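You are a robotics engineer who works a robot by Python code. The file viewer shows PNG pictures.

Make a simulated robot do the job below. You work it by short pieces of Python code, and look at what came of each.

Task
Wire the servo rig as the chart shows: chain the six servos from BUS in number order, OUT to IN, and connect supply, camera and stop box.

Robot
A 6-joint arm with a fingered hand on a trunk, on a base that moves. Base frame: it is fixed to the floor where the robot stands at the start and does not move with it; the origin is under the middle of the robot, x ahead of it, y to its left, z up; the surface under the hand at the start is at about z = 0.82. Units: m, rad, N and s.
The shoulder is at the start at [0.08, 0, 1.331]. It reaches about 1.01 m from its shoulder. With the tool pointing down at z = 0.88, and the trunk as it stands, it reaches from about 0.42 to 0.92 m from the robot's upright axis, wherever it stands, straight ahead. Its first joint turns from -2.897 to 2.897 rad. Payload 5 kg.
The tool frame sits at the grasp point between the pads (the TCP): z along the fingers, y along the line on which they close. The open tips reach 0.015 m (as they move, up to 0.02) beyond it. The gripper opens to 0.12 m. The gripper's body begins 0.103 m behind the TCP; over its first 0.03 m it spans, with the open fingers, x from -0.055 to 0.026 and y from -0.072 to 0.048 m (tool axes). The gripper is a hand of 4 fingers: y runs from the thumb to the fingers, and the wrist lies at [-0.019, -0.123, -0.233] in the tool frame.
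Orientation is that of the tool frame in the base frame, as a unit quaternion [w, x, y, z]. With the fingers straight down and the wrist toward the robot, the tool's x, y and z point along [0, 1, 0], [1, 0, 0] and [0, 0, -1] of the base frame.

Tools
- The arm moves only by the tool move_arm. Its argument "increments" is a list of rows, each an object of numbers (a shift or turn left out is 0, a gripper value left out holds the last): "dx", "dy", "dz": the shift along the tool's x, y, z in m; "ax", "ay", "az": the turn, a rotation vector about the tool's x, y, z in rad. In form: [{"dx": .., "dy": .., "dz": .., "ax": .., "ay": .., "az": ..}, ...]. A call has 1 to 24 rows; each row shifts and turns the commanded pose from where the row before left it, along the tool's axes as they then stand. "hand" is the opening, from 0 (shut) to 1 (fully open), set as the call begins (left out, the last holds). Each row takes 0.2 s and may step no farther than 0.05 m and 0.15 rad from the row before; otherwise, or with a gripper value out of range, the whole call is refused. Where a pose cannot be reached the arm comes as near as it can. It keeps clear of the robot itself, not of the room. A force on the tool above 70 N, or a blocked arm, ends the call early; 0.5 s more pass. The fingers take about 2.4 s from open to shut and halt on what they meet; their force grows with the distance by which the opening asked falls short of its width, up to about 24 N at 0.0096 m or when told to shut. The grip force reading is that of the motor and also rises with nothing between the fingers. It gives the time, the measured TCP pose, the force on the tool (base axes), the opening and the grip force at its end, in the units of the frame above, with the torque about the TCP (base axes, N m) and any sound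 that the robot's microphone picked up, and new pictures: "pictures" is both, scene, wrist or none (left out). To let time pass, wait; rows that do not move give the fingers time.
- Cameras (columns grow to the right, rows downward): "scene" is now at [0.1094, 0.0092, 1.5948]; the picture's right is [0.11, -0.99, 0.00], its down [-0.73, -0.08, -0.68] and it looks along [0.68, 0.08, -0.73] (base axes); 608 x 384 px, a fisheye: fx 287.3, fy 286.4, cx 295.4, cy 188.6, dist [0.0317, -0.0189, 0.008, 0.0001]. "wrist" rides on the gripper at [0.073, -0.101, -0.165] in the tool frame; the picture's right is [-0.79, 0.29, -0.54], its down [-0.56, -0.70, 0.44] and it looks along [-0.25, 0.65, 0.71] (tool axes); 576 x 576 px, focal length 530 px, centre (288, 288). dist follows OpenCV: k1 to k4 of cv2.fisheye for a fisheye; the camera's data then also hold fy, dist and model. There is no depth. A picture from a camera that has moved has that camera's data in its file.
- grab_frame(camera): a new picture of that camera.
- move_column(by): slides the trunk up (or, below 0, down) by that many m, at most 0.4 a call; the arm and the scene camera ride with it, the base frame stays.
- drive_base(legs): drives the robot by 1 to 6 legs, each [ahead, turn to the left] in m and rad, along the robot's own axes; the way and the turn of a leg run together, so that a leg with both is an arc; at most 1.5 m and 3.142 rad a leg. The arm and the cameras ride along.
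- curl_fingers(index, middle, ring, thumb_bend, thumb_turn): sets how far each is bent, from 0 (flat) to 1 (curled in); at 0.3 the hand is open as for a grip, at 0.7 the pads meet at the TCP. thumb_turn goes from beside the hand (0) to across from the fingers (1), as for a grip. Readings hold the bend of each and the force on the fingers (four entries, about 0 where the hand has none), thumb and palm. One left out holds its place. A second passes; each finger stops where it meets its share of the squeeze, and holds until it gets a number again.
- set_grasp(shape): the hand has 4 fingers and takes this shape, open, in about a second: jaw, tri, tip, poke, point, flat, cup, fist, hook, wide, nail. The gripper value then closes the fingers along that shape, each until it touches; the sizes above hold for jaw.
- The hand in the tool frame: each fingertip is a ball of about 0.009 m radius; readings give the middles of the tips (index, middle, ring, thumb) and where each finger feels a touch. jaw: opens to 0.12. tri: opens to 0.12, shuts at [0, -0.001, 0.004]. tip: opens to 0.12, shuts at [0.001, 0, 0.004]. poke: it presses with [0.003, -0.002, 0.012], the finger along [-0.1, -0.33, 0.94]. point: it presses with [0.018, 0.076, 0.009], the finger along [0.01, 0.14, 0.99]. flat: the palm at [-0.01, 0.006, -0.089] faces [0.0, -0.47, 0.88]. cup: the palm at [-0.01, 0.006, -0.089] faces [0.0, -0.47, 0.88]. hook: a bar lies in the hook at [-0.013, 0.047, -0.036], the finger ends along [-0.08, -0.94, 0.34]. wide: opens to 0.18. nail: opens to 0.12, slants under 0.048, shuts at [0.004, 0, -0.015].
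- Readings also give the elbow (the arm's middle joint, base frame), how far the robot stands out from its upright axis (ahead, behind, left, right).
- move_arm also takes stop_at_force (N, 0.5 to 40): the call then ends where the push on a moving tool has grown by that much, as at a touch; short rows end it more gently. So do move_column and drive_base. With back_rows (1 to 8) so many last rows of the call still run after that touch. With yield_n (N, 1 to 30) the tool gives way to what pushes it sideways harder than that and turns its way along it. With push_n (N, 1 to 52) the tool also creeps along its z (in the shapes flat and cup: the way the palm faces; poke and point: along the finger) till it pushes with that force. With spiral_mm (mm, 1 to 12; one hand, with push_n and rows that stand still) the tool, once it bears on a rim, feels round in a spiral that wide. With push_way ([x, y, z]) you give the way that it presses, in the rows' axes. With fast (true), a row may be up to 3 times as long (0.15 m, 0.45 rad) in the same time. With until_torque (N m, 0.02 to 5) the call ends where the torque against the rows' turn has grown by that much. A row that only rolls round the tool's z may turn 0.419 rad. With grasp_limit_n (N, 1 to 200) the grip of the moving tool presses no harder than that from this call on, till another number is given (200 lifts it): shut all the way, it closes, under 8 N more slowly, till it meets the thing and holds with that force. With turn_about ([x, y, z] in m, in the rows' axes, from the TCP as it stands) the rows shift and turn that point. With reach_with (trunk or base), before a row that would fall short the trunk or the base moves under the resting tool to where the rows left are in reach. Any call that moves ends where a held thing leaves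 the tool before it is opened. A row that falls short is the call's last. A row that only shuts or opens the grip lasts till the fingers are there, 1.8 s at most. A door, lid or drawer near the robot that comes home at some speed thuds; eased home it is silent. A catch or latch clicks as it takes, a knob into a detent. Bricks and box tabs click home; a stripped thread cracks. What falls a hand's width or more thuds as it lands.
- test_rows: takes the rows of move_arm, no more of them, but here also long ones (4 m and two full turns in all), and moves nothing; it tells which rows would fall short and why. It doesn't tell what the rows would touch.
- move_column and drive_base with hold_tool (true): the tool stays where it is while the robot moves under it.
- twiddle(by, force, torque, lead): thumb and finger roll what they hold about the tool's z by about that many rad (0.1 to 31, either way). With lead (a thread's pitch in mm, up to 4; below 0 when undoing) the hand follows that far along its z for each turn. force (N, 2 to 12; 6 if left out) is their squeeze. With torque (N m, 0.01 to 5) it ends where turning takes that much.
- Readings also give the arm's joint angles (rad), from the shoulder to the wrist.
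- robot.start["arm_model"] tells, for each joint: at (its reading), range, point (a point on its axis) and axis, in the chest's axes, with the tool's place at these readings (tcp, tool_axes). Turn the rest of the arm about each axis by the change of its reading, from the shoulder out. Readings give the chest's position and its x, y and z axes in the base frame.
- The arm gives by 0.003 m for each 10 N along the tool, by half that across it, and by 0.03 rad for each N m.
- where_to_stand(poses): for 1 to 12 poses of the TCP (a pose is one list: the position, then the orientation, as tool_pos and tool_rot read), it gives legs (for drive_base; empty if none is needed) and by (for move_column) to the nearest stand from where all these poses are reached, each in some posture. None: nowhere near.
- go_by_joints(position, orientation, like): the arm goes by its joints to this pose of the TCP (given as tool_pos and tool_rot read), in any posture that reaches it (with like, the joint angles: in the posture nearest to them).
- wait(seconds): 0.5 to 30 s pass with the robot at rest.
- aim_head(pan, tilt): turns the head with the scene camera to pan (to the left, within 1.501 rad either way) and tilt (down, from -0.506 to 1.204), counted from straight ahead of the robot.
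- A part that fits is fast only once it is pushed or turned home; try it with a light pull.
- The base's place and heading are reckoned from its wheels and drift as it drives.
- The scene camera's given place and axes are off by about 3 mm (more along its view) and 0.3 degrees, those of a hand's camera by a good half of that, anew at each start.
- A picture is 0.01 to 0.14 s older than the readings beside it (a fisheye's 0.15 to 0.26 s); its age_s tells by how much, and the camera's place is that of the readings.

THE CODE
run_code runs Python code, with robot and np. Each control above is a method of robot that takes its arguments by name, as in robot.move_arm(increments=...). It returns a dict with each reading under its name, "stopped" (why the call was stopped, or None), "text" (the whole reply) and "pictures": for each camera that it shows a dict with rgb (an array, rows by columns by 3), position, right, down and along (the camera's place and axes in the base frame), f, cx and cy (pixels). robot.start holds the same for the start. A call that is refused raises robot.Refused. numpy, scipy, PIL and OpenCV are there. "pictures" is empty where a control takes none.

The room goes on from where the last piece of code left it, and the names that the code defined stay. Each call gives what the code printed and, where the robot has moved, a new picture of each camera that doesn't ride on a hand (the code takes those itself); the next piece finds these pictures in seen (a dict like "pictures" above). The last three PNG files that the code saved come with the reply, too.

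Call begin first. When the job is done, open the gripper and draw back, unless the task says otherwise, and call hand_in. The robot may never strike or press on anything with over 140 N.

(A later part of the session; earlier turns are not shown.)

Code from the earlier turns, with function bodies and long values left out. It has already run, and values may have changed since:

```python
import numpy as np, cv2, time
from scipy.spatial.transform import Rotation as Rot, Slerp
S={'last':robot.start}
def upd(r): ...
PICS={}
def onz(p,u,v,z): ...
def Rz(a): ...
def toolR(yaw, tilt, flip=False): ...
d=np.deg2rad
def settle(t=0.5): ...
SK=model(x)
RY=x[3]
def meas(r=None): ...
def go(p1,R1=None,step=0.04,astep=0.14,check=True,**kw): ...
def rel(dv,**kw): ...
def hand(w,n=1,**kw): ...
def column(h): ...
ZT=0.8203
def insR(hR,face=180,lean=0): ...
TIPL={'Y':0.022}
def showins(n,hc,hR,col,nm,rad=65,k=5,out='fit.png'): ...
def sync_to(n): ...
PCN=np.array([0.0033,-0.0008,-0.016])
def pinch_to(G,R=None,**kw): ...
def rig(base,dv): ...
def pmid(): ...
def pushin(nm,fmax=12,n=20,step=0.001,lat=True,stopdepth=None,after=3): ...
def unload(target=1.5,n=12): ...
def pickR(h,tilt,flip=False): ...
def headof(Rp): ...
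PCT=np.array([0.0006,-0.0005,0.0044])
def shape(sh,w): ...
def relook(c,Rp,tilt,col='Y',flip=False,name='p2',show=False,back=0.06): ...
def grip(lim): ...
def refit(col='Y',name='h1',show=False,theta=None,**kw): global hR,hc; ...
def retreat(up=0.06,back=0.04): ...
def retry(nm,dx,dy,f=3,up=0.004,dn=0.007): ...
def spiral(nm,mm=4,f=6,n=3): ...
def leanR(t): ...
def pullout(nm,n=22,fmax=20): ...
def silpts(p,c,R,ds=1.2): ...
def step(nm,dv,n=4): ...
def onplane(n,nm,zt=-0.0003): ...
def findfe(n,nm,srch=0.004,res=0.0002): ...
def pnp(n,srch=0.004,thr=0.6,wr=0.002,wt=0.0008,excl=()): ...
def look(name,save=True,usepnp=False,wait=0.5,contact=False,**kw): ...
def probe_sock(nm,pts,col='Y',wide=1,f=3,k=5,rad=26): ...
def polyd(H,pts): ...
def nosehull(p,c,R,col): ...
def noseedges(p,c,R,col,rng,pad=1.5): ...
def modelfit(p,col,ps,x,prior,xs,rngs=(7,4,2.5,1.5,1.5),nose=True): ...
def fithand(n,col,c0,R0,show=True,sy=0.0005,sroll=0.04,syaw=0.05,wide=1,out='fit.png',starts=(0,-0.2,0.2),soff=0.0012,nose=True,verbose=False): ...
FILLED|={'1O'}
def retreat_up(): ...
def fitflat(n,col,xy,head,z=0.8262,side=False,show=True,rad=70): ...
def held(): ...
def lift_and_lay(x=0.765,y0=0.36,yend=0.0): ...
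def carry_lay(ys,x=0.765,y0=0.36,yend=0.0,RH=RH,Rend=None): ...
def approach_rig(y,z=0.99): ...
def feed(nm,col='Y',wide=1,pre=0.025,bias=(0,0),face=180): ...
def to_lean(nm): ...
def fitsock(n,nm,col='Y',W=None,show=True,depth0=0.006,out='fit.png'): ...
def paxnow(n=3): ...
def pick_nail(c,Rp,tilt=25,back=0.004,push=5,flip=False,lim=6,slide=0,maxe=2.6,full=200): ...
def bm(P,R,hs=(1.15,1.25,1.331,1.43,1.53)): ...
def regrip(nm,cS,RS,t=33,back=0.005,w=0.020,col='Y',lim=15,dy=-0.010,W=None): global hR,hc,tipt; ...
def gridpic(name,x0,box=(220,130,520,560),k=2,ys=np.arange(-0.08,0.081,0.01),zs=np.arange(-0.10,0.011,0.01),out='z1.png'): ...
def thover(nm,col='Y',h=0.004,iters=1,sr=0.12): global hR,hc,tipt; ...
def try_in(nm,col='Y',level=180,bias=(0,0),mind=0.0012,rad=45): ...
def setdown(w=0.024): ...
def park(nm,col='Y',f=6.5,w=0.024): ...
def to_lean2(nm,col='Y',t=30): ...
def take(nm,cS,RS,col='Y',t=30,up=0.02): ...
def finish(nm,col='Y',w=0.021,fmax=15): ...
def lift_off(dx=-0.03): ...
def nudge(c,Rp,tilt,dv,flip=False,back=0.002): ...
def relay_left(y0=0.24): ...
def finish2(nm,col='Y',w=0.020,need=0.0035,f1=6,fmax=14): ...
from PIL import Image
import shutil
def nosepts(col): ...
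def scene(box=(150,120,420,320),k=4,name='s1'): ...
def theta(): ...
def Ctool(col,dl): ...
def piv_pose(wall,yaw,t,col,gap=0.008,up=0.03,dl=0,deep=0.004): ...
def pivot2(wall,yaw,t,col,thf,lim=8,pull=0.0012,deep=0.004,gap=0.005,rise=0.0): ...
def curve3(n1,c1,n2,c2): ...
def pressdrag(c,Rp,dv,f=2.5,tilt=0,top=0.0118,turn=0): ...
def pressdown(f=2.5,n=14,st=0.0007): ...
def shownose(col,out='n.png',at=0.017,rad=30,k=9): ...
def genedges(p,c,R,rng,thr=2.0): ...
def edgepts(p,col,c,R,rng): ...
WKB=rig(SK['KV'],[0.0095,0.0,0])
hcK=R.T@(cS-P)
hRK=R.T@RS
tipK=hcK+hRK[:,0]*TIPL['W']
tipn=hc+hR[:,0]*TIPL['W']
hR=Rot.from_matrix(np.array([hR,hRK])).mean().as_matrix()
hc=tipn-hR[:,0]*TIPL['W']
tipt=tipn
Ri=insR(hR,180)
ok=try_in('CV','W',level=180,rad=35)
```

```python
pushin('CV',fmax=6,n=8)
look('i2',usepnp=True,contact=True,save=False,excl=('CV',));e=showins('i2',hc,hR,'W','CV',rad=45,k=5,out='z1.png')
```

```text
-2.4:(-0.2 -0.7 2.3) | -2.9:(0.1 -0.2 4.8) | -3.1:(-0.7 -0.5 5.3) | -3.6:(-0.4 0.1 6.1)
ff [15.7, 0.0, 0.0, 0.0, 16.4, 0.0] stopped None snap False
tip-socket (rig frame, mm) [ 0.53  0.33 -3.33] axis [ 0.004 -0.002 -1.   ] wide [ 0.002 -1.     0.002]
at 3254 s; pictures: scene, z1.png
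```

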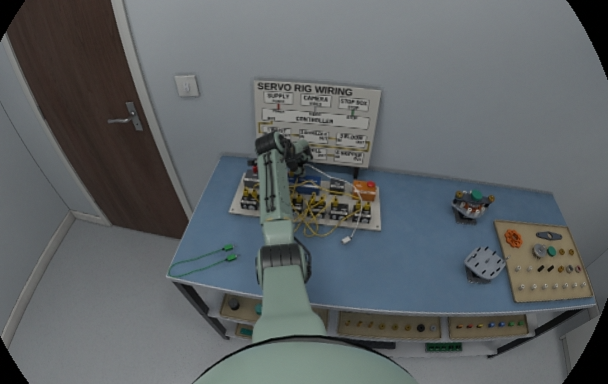

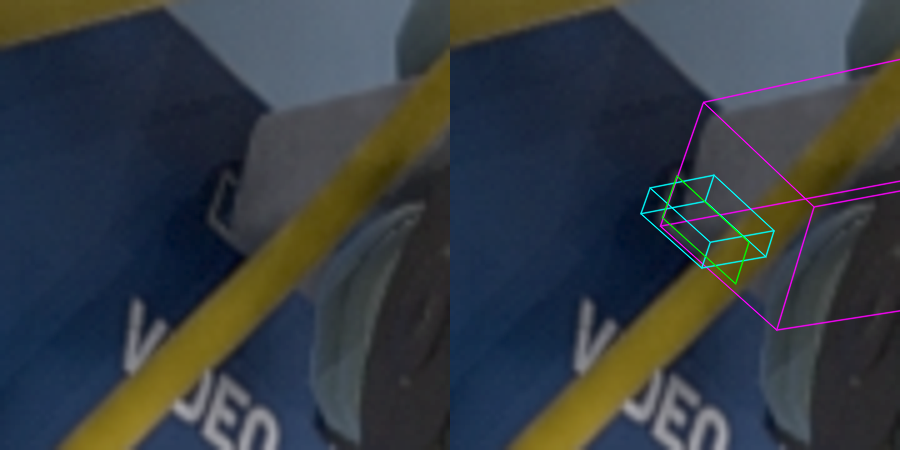

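```python
ok=pushin('CV',fmax=12,n=12,after=3)
look('i2',usepnp=True,contact=True,save=False,excl=('CV',));e=showins('i2',hc,hR,'W','CV',rad=45,k=5,out='z1.png')
```

```text
-4.0:(-1.5 -0.7 6.4) | -4.4:(-1.4 -0.6 8.0) | -4.4:(-1.3 -1.2 8.7) | -5.0:(-0.6 -0.2 9.0) | -8.0:(-0.4 0.1 7.4)heard: snap | -8.2:(-0.1 -1.2 8.2) | -8.4:(-1.1 -1.3 9.9) | -8.3:(-1.4 -1.0 10.3)
ff [15.9, 0.0, 0.0, 0.0, 17.4, 0.0] stopped None snap True
tip-socket (rig frame, mm) [-0.15  0.24 -8.19] axis [ 0.008 -0.003 -1.   ] wide [ 0.001 -1.     0.002]
at 3262 s; pictures: scene, z1.png
```

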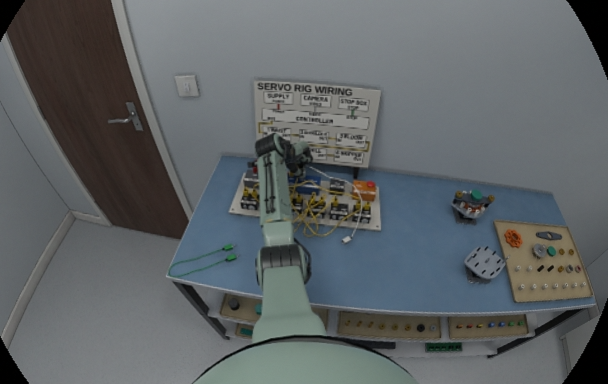

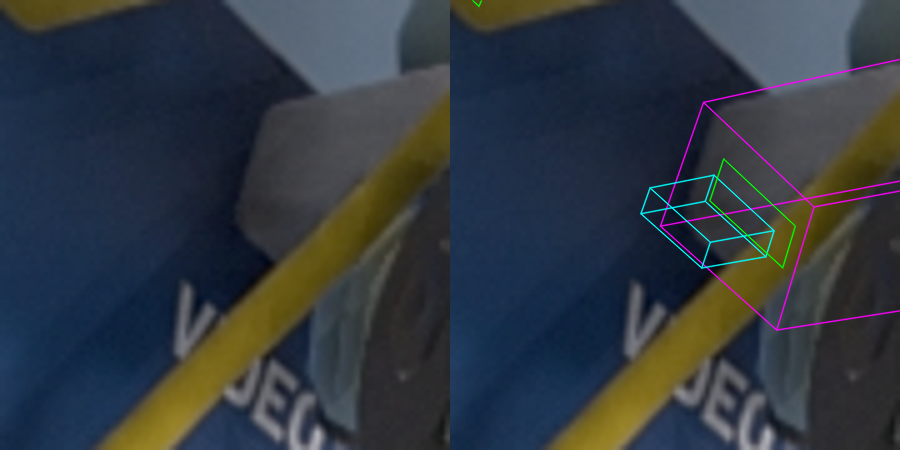

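```python
FILLED.add('CV');unload();hand(0.02,4)
ok=lift_off();print(ok)
look('r1',usepnp=True,save=False);sync_to('r1');fitsock('r1','CV','W',depth0=0.007,out='f1.png')
Image.fromarray(PICS['r1']['rgb']).resize((1152,1152),Image.BICUBIC).save('g1.png')
pinch_to([0.88,-0.03,1.04],toolR(d(105),d(0)),step=0.012,astep=0.06)
shape('nail',0.026);S['pc']=PCN.copy()
pinch_to([0.79,-0.12,0.95],toolR(d(120),d(10)),step=0.012,astep=0.06)
look('a1',usepnp=True)
Image.fromarray(PICS['a1']['rgb']).resize((1152,1152),Image.BICUBIC).save('a1.png')
```

```text
t 3262.7 pos [1.0109, 0.0637, 0.8946] F [0.8, -1.3, 7.0] M [-0.02, -0.06, 0.02] w 0.0049 ff [16.7, 0.0, 0.0, 0.1, 15.4, 0.0] stopped None
True
in socket CV depth mm 7.7 axis [-0.027  0.043 -0.999] inl 74 78
at 3286 s; pictures: scene, f1.png, g1.png, a1.png
```

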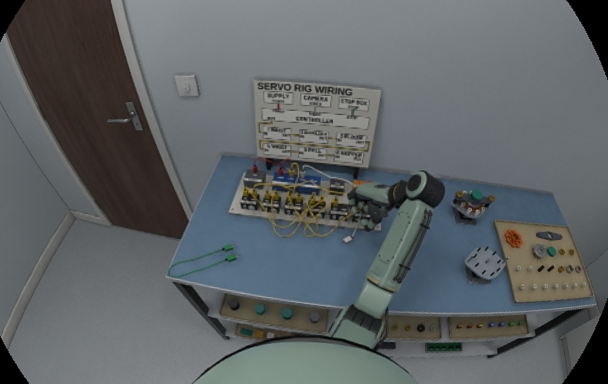

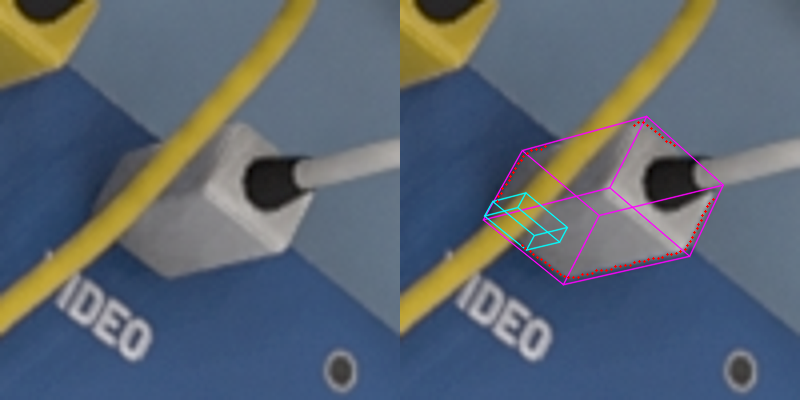

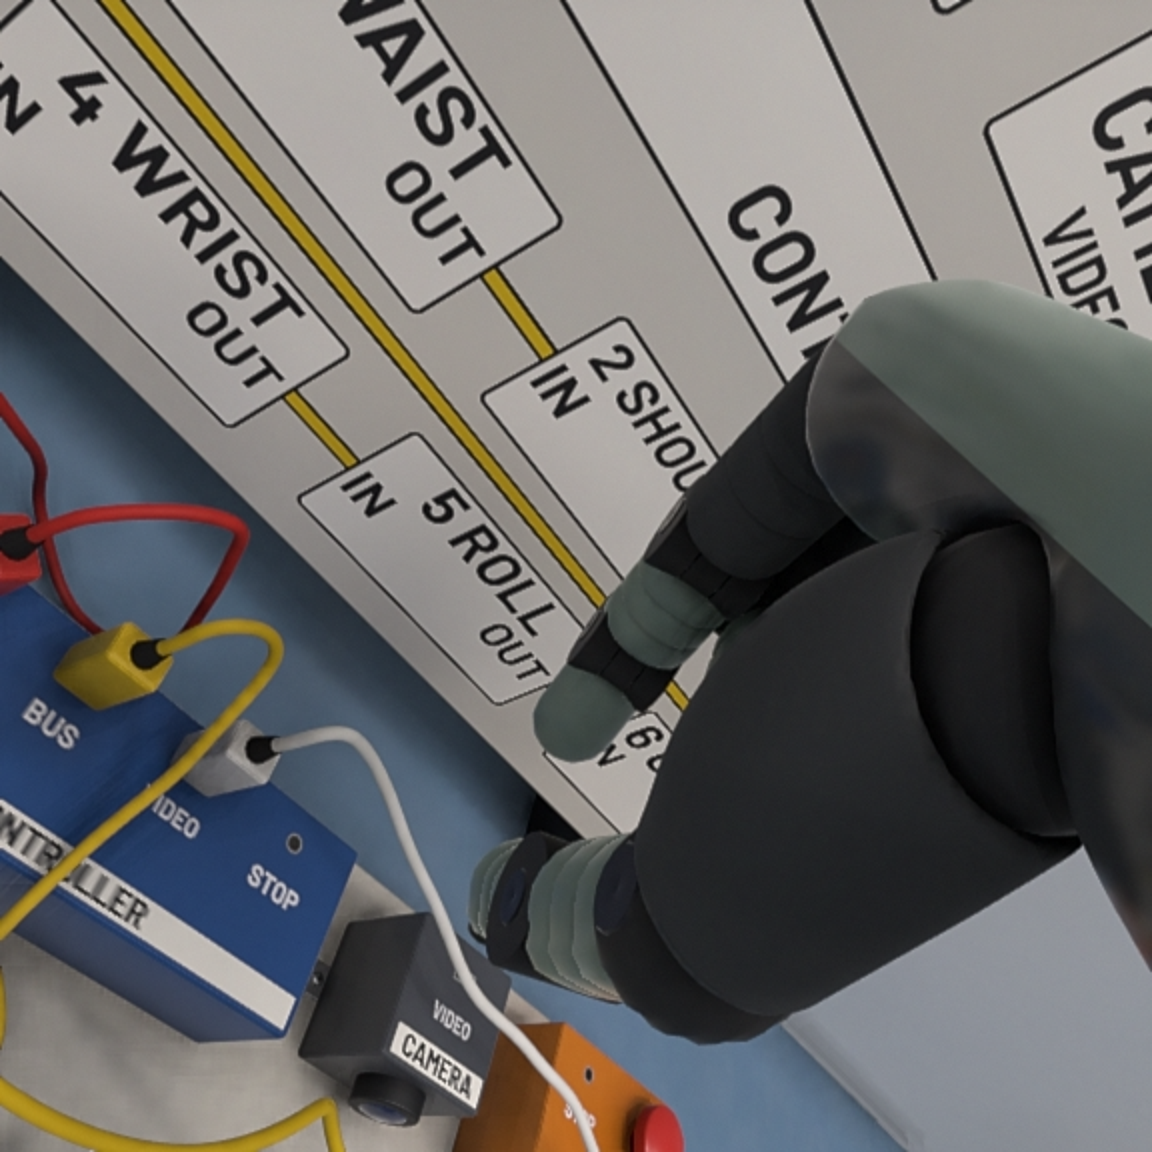

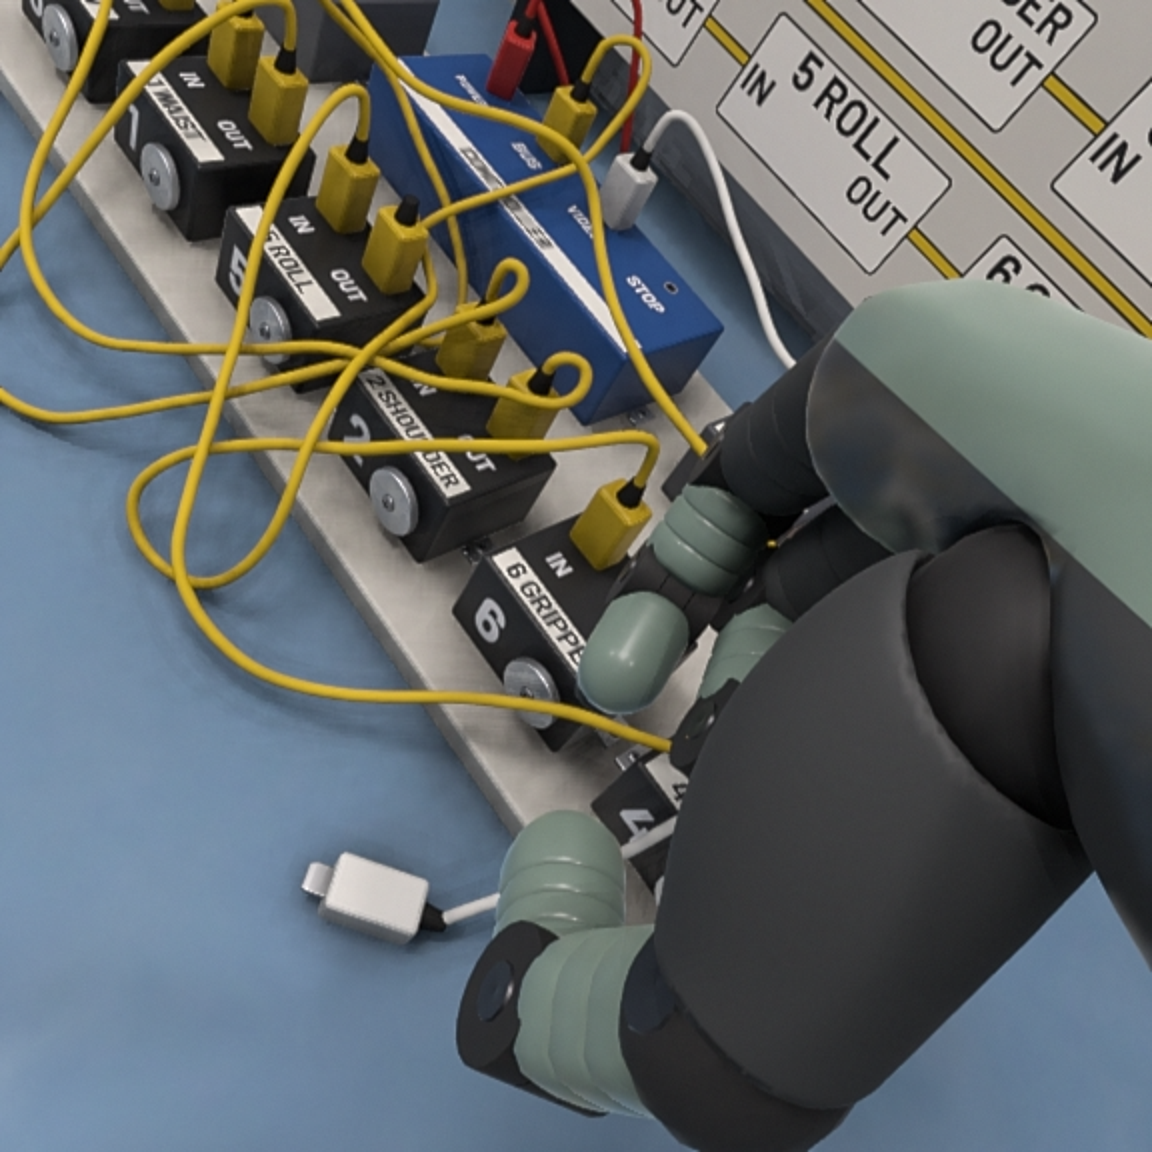

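```python
sync_to('a1');p=PICS['a1']
c,Rp,_=fitflat('a1','W',onz(p,372/2,897/2,0.8262),d(122),rad=30);shutil.copy('fit.png','f1.png')
h=headof(Rp);a=np.array([np.cos(h),np.sin(h),0]);R=toolR(h,d(-12))
G=c.copy();G[2]=ZT+0.0112
column(1.43)
go(G+[0,0,0.09]-R@PCT,R,step=0.012,astep=0.06);shape('tip',0.022)
go(G+[0,0,0.02]-R@PCT,R,step=0.008,stop_at_force=3)
look('a3',usepnp=True,save=False);sync_to('a3')
r=go(G-R@PCT,R,step=0.002,stop_at_force=3);print(r['stopped'],r.get('touch'),meas()[0]+R@PCT-G)
r=upd(robot.move_arm(increments=[{}]*8,hand=0,grasp_limit_n=4));print(r['finger forces'],r['gripper_width'],r.get('touch'))
look('a4',usepnp=True,save=False)
Image.fromarray(PICS['a4']['rgb']).resize((1152,1152),Image.BICUBIC).save('a4.png')
```

```text
flat [ 0.7889 -0.1023  0.8262] 127.2 inl 90 129
None [[0.0049, 0.0222, 0.0163], None, None, None] [-0.0008 -0.0013  0.0001]
[6.3, 0.0, 0.0, 0.0, 4.0, 0.0] 0.0132 [[0.0023, 0.0123, 0.0096], None, None, [-0.0001, -0.0084, 0.005]]
pnp 2 0.03 [ 0.1 -0.1  0.2 -0.1  0.1  0.1]
at 3303 s; pictures: scene, fit.png, f1.png, a4.png
```

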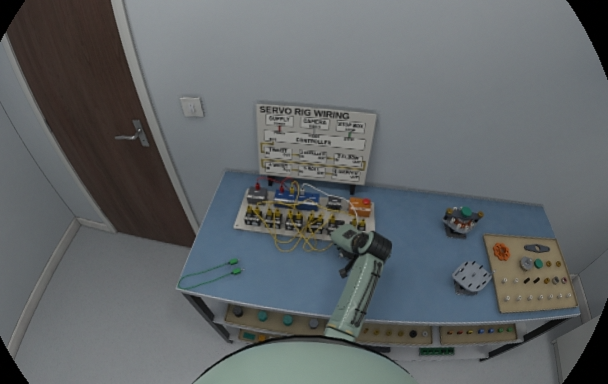

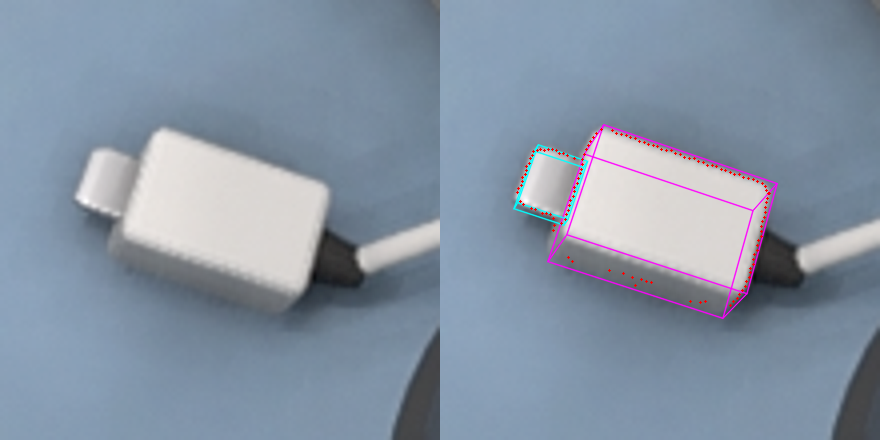

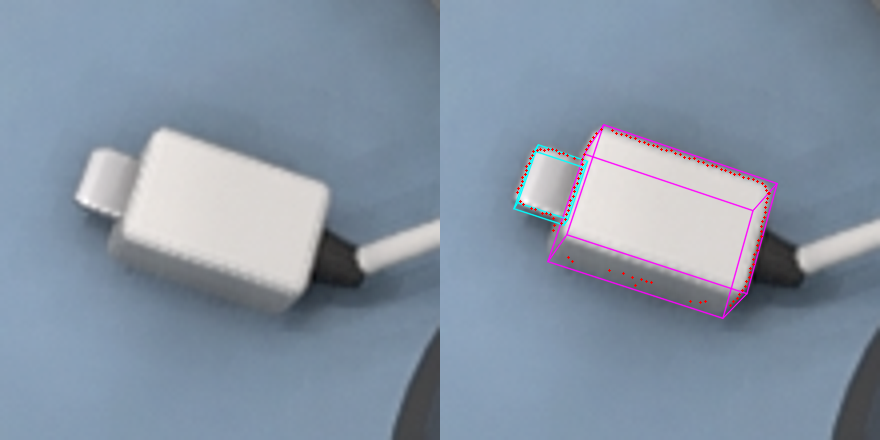

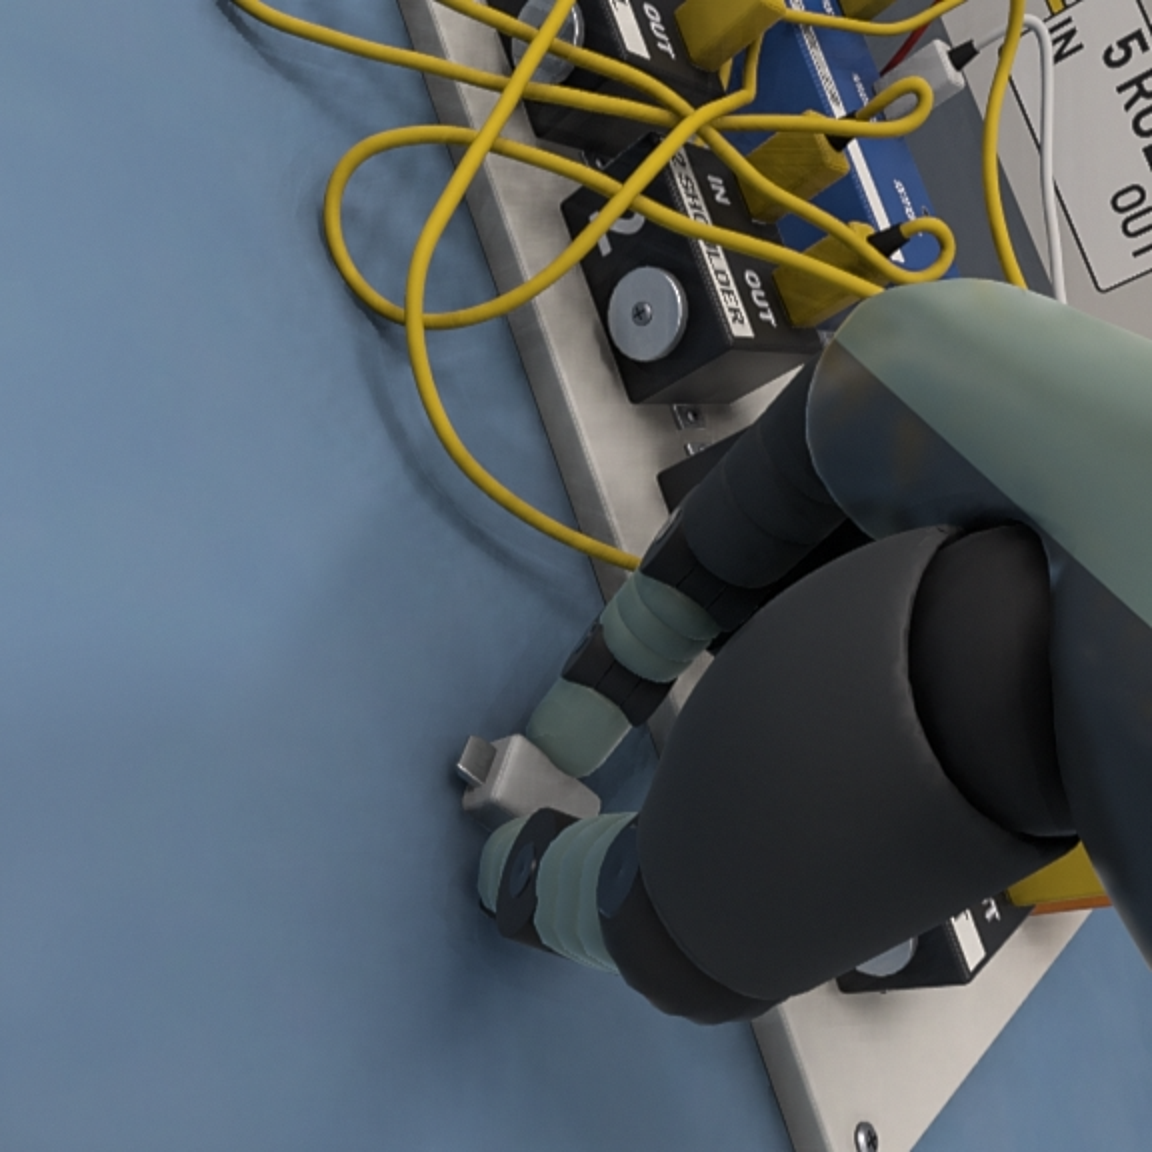

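```python
S['pc']=PCT.copy()
rel([0,0,0.002],step=0.001,free=False);r=settle();print(r['mean force'],r['finger forces'])
for k in range(4):
    r=rel([-0.012,-0.002,0],step=0.003,free=False);r=settle(1.0);print(k,r['mean force'],r['finger forces'],r['gripper_width'])
    if np.linalg.norm(r['mean force'][:2])>0.9 or r['finger forces'][0]<1: break
look('a4',usepnp=True,save=False)
Image.fromarray(PICS['a4']['rgb']).resize((1152,1152),Image.BICUBIC).save('a4.png')
scene((270,150,400,280),8)
```

```text
[0.25, -0.16, -0.07] [2.9, 0.0, 0.0, 0.0, 3.2, 0.0]
0 [0.1, 0.11, 0.17] [3.1, 0.0, 0.0, 0.0, 3.0, 0.0] 0.0127
1 [0.59, 0.08, 0.09] [3.2, 0.0, 0.0, 0.0, 2.9, 0.0] 0.0127
2 [0.78, -0.26, 0.23] [3.5, 0.0, 0.1, 0.0, 3.0, 0.1] 0.0127
3 [2.61, -0.45, 2.62] [4.9, 0.0, 0.1, 0.1, 3.3, 0.0] 0.0107
pnp 2 0.21 [ 0.2  0.1  0.  -0.3 -0.6 -0.2]
at 3315 s; pictures: scene, a4.png, s1.png
```

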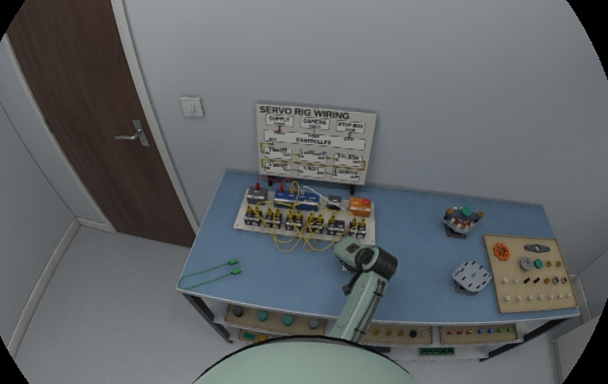

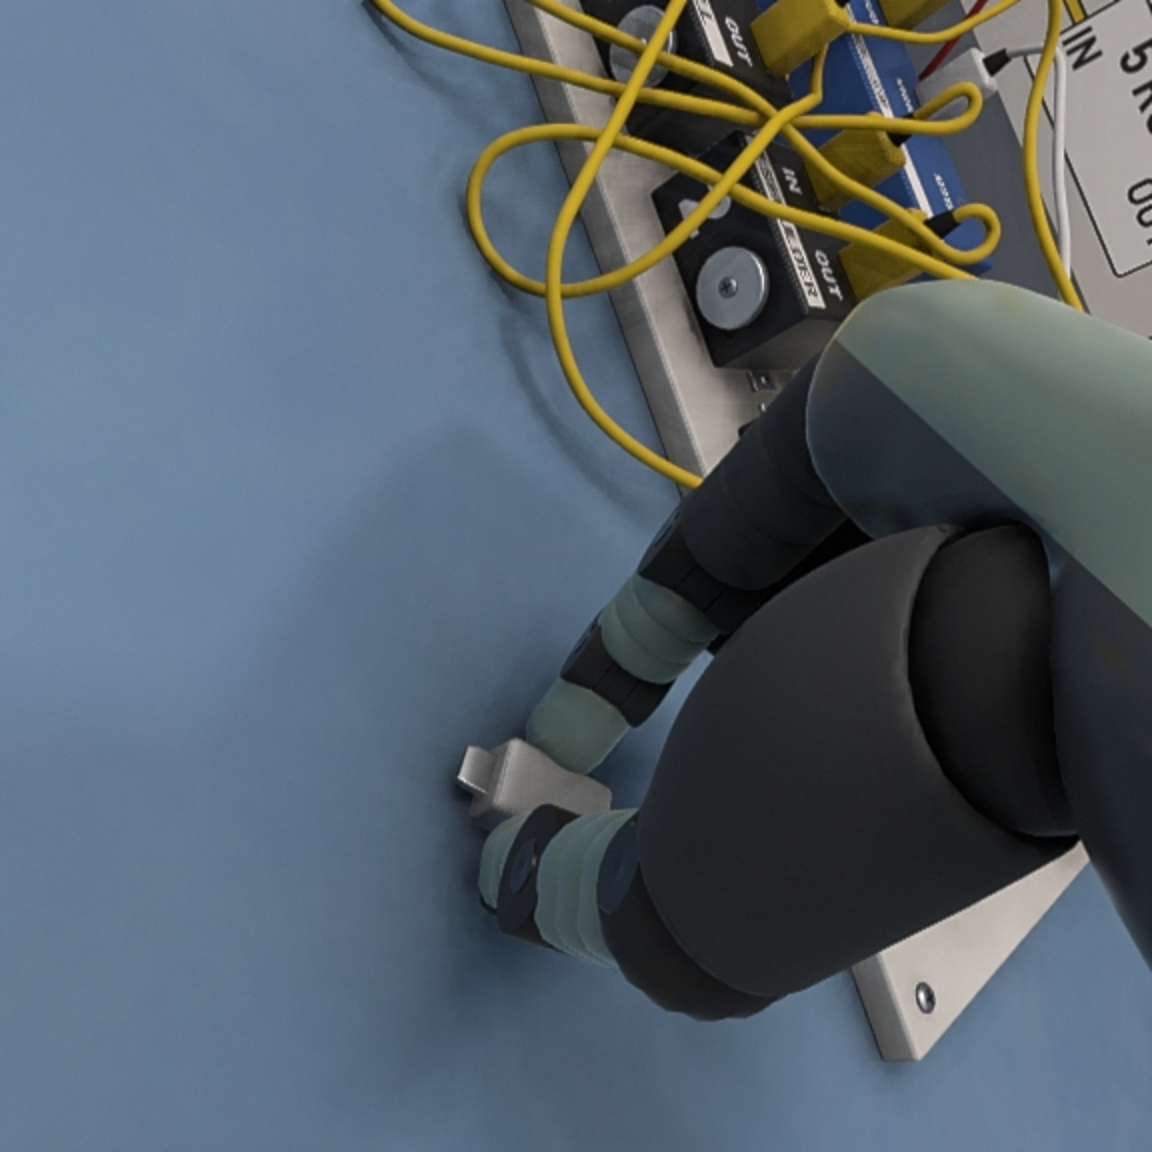

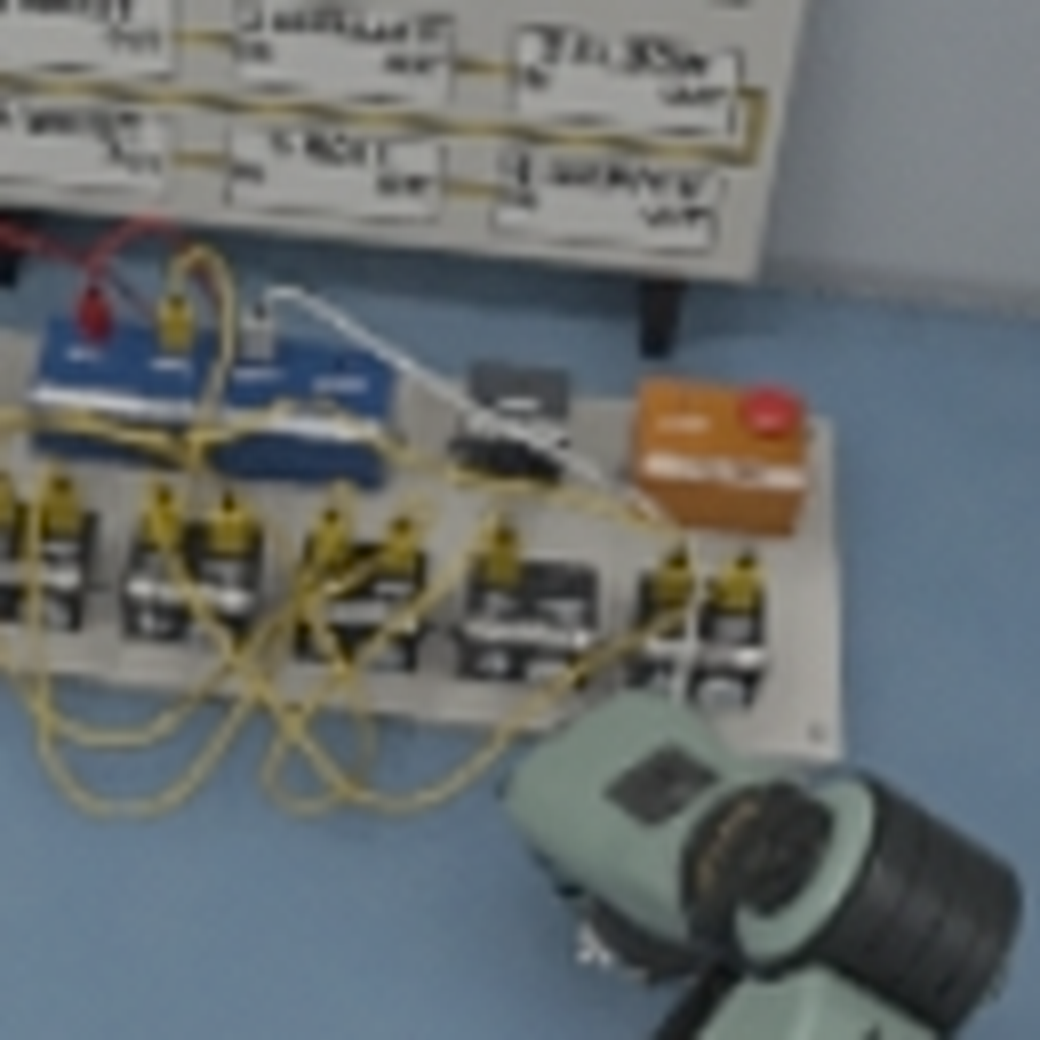

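```python
r=rel([0.010,0.002,0.0005],step=0.003,free=False);r=settle(1.0);print(r['mean force'],r['finger forces'])
hand(0.024,5);rel([0,0,0.05],step=0.008)
shape('nail',0.026)
S['pc']=PCN.copy()
pinch_to([0.775,-0.135,0.93],toolR(d(120),d(10)),step=0.012,astep=0.06)
look('a1',usepnp=True);sync_to('a1')
Image.fromarray(PICS['a1']['rgb']).resize((1152,1152),Image.BICUBIC).save('a1.png')
c,Rp,_=fitflat('a1','W',np.array([0.755,-0.108]),d(135),rad=45)
fitsock('a1','CV','W',depth0=0.007,out='f1.png')
```

```text
[0.5, -0.13, 0.75] [3.3, 0.1, 0.0, 0.1, 3.3, 0.0]
flat [ 0.7571 -0.1133  0.8262] 153.8 inl 129 156
in socket CV depth mm 6.2 axis [ 0.004 -0.012 -1.   ] inl 35 49
at 3328 s; pictures: scene, a1.png, fit.png, f1.png
```

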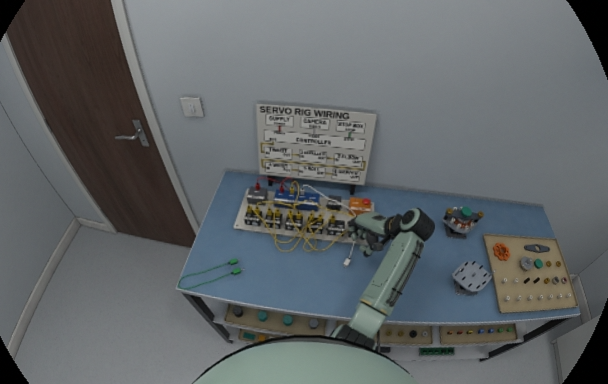

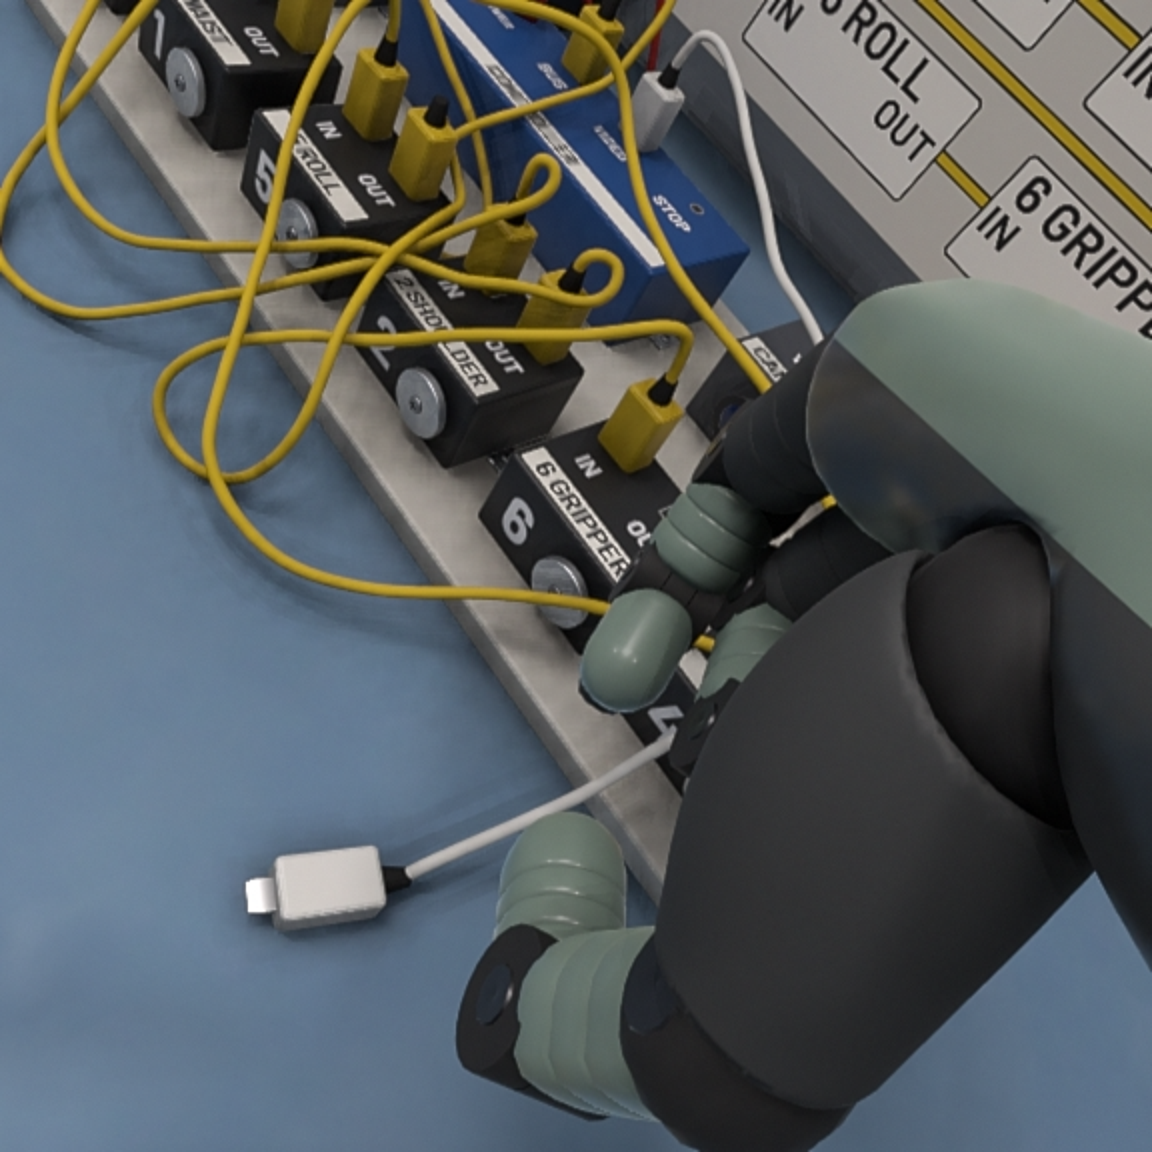

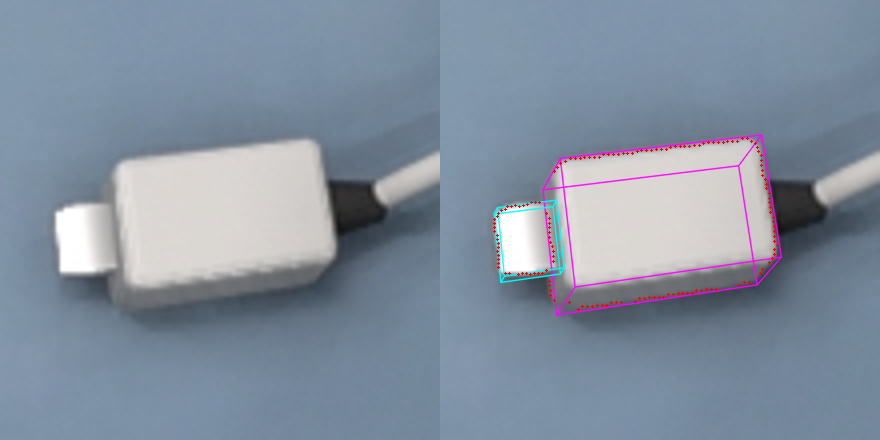

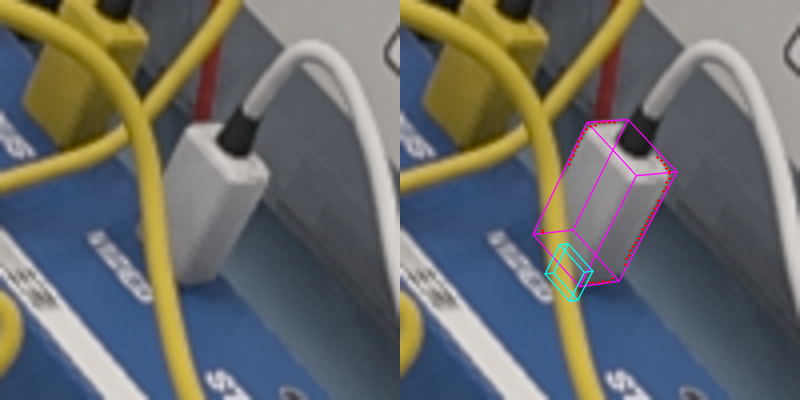

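```python
R=pickR(headof(Rp),16);print(bm(c-R@PCN,R))
column(1.5)
c,Rp=relook(c,Rp,12,col='W',show=False,back=0.02)
hc,hR=pick_nail(c,Rp,tilt=16,back=0.004);S['off']=0.0035
pinch_to([0.775,-0.115,0.88],step=0.008);held()
refit('W',show=True)
```

```text
[-1.   -1.    0.1   0.33 -1.  ]
flat [ 0.757  -0.1134  0.8262] 153.9 inl 138 187
t 3336.1 pos [0.7608, -0.1138, 0.8133] F [0.6, -0.4, 1.4] M [-0.05, 0.02, 0.02] w 0.0268 ff [0.0, 0.0, 0.0, 0.0, 1.3, 0.0] stopped stopped in row 11: the force on the tool changed by as much as was asked; the commanded pose now lies on the row's line, as far along as the tool got
touch at [ 0.8 -0.1 -0.6] [None, None, None, [-0.0024, -0.0242, -0.0068]]
closed [-0.2  0.2 -0.5] 0.0111 [6.7, 0.0, 0.0, 0.0, 7.9, 0.1]
lifted 0.0084 [11.8, 0.0, 0.0, 0.0, 11.7, 0.0] [[0.0021, 0.0061, -0.0114], None, None, [0.0018, -0.0099, -0.0141]]
hand fit inl 100 / 157 theta 72.1 roll,yaw 0.043 0.02 pinch in plug [0.4 0.2 2.6]
at 3344 s; pictures: scene, fit.png
```

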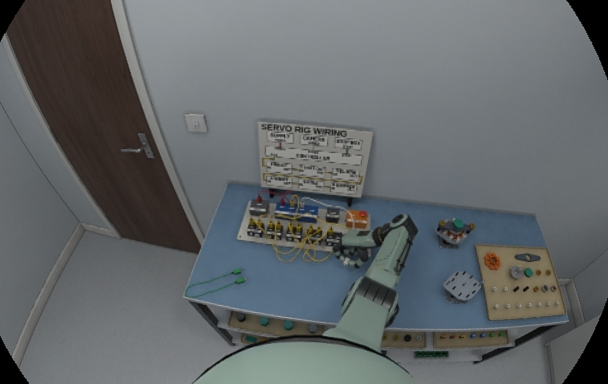

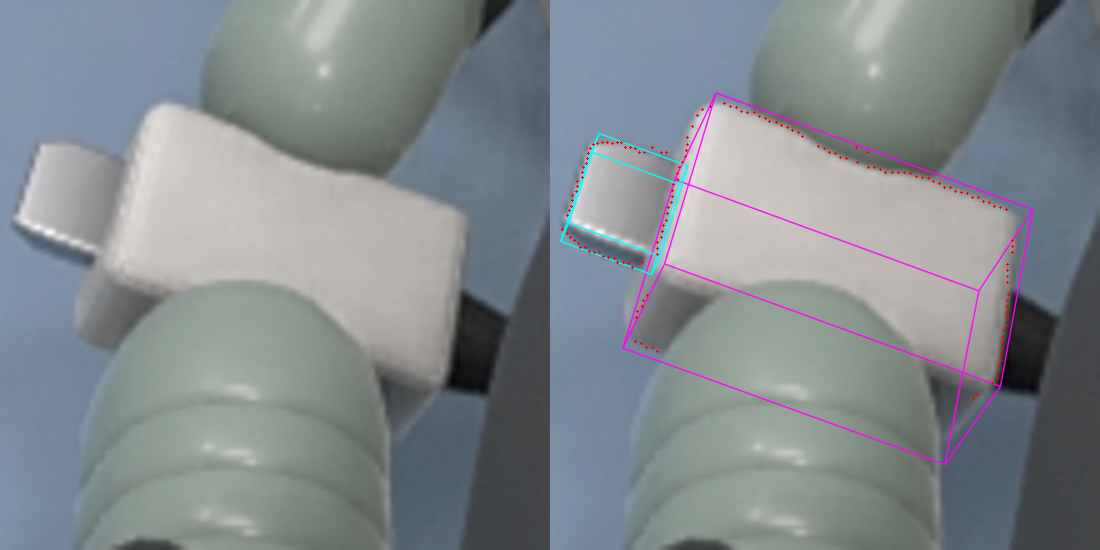

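```python
pinch_to([0.80,-0.12,0.97],toolR(d(145),d(8)),step=0.006,astep=0.04);held();print(settle()['mean force'])
pinch_to([0.84,-0.12,1.08],toolR(d(145),d(0)),step=0.008,astep=0.04);held()
pinch_to([0.87,-0.10,1.15],toolR(d(150),d(-5)),step=0.008,astep=0.04);held();print(settle()['mean force'])
scene((250,130,400,280),6);shutil.copy('s1.png','s0.png')
pinch_to([0.97,-0.05,1.08],toolR(d(-15),d(20),True),step=0.008,astep=0.04);held()
column(1.331)
go(*piv_pose(WKB,0,35,'W',gap=-0.005,up=0.08),step=0.008,astep=0.05,stop_at_force=4);held()
look('h1',usepnp=True,save=False);sync_to('h1')
Image.fromarray(PICS['h1']['rgb']).resize((1152,1152),Image.BICUBIC).save('h1.png')
```

```text
[0.2, -0.03, -0.17]
[-0.04, -0.34, 0.15]
at 3367 s; pictures: scene, s1.png, s0.png, h1.png
```

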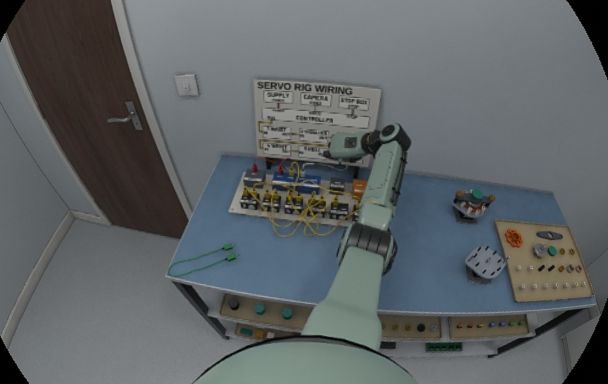

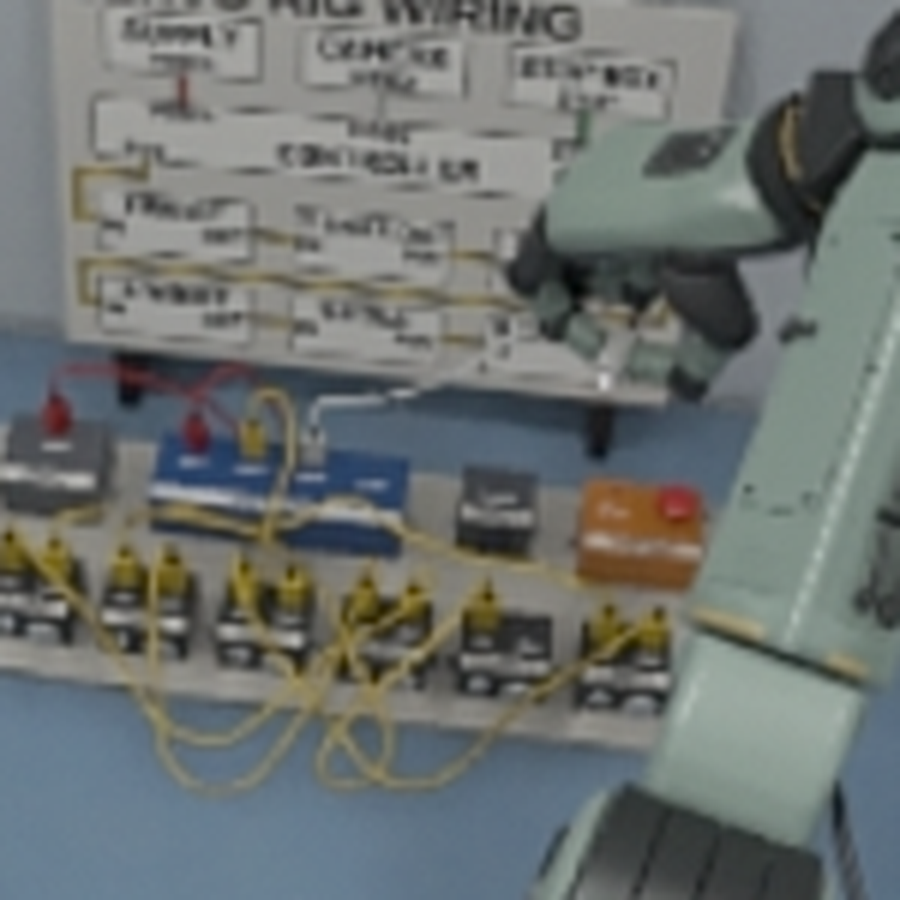

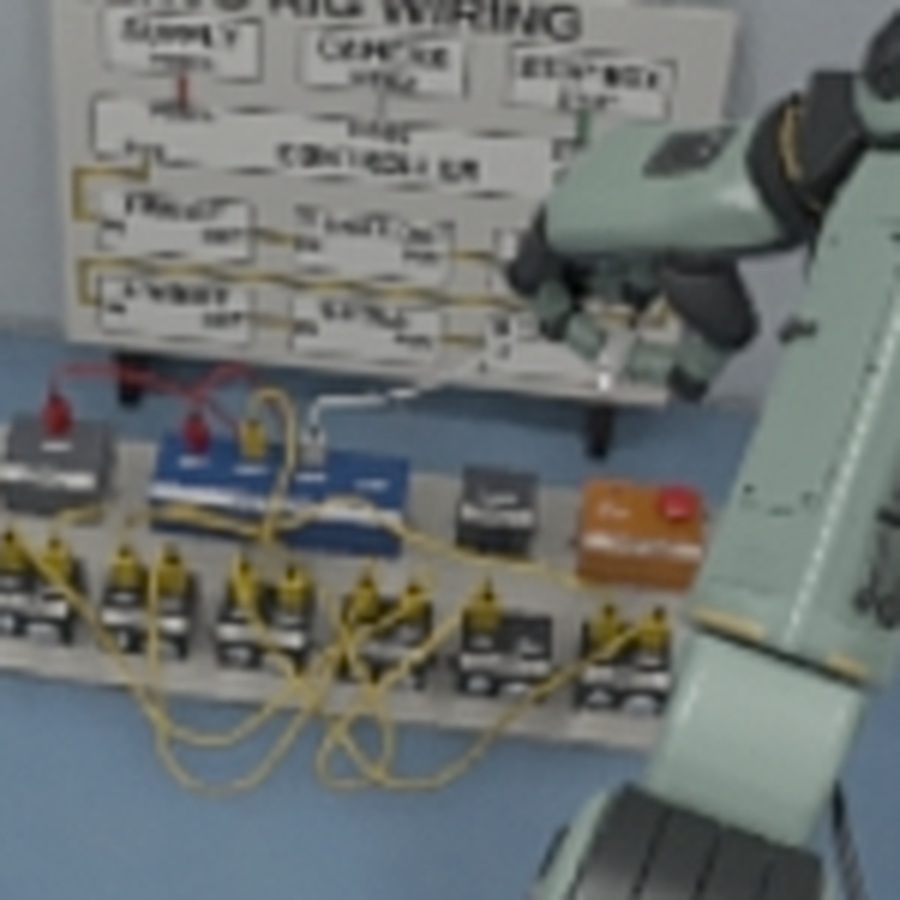

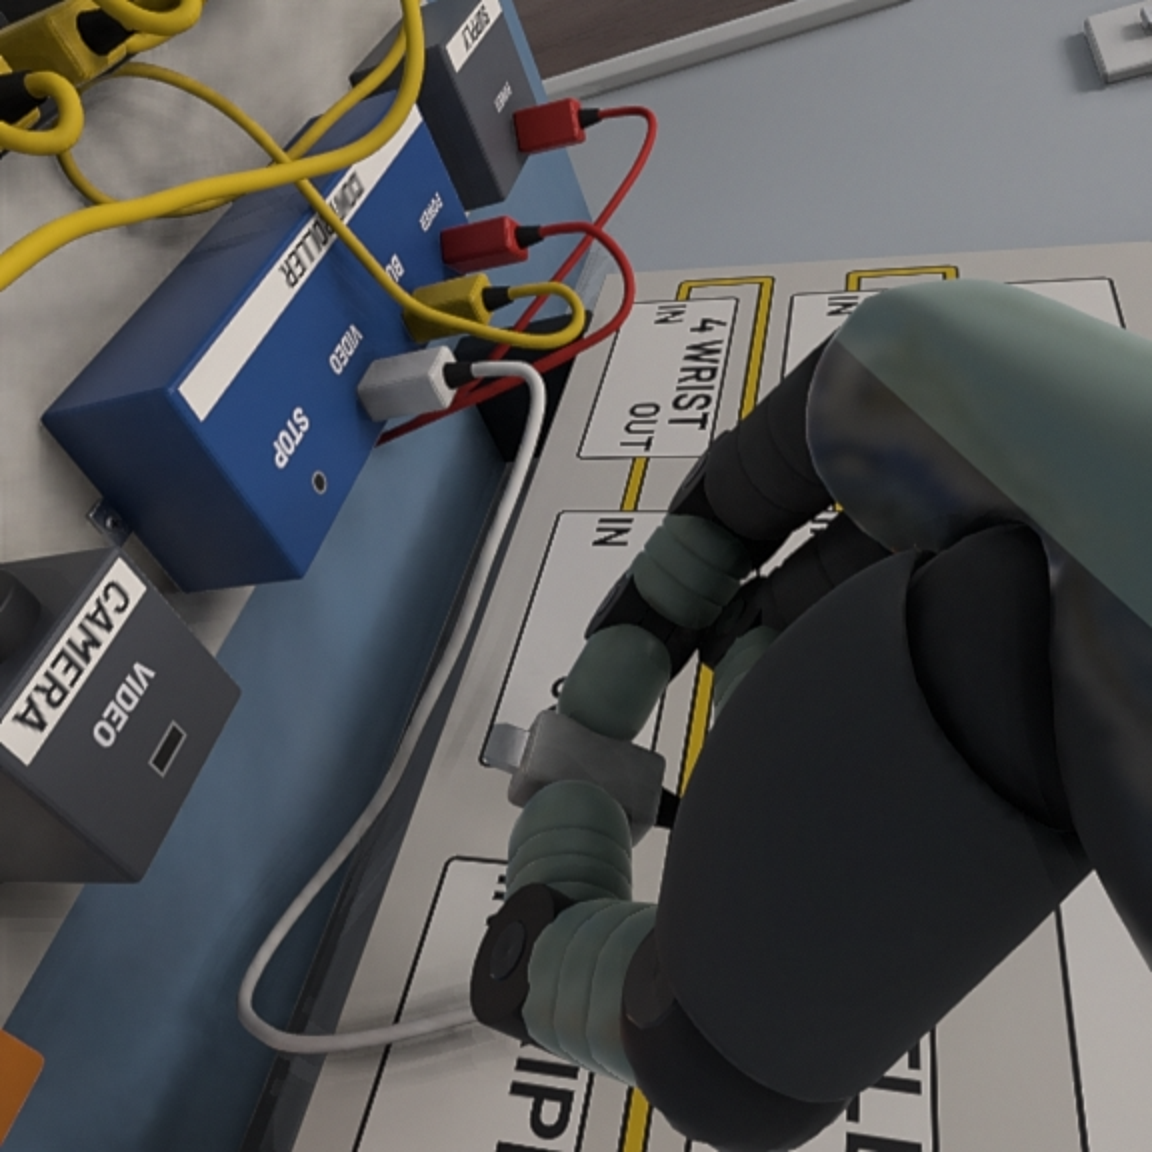

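```python
r=go(*piv_pose(WKB,0,40,'W',gap=0.004,up=0.02),step=0.005,astep=0.04,stop_at_force=4);held()
look('h1',usepnp=True,save=False);sync_to('h1');hc,hR=fithand('h1','W',hc,hR,show=True,soff=0.0005,out='f1.png');S['pc']=pmid()
Image.fromarray(PICS['h1']['rgb']).resize((1152,1152),Image.BICUBIC).save('h1.png')
print(S['last']['gripper_width'],S['last']['finger forces'])
```

```text
hand fit inl 84 / 129 theta 73.2 roll,yaw 0.013 -0.006 pinch in plug [0.4 0.1 3.4]
0.0084 [11.6, 0.0, 0.0, 0.0, 11.5, 0.1]
at 3370 s; pictures: scene, f1.png, h1.png
```

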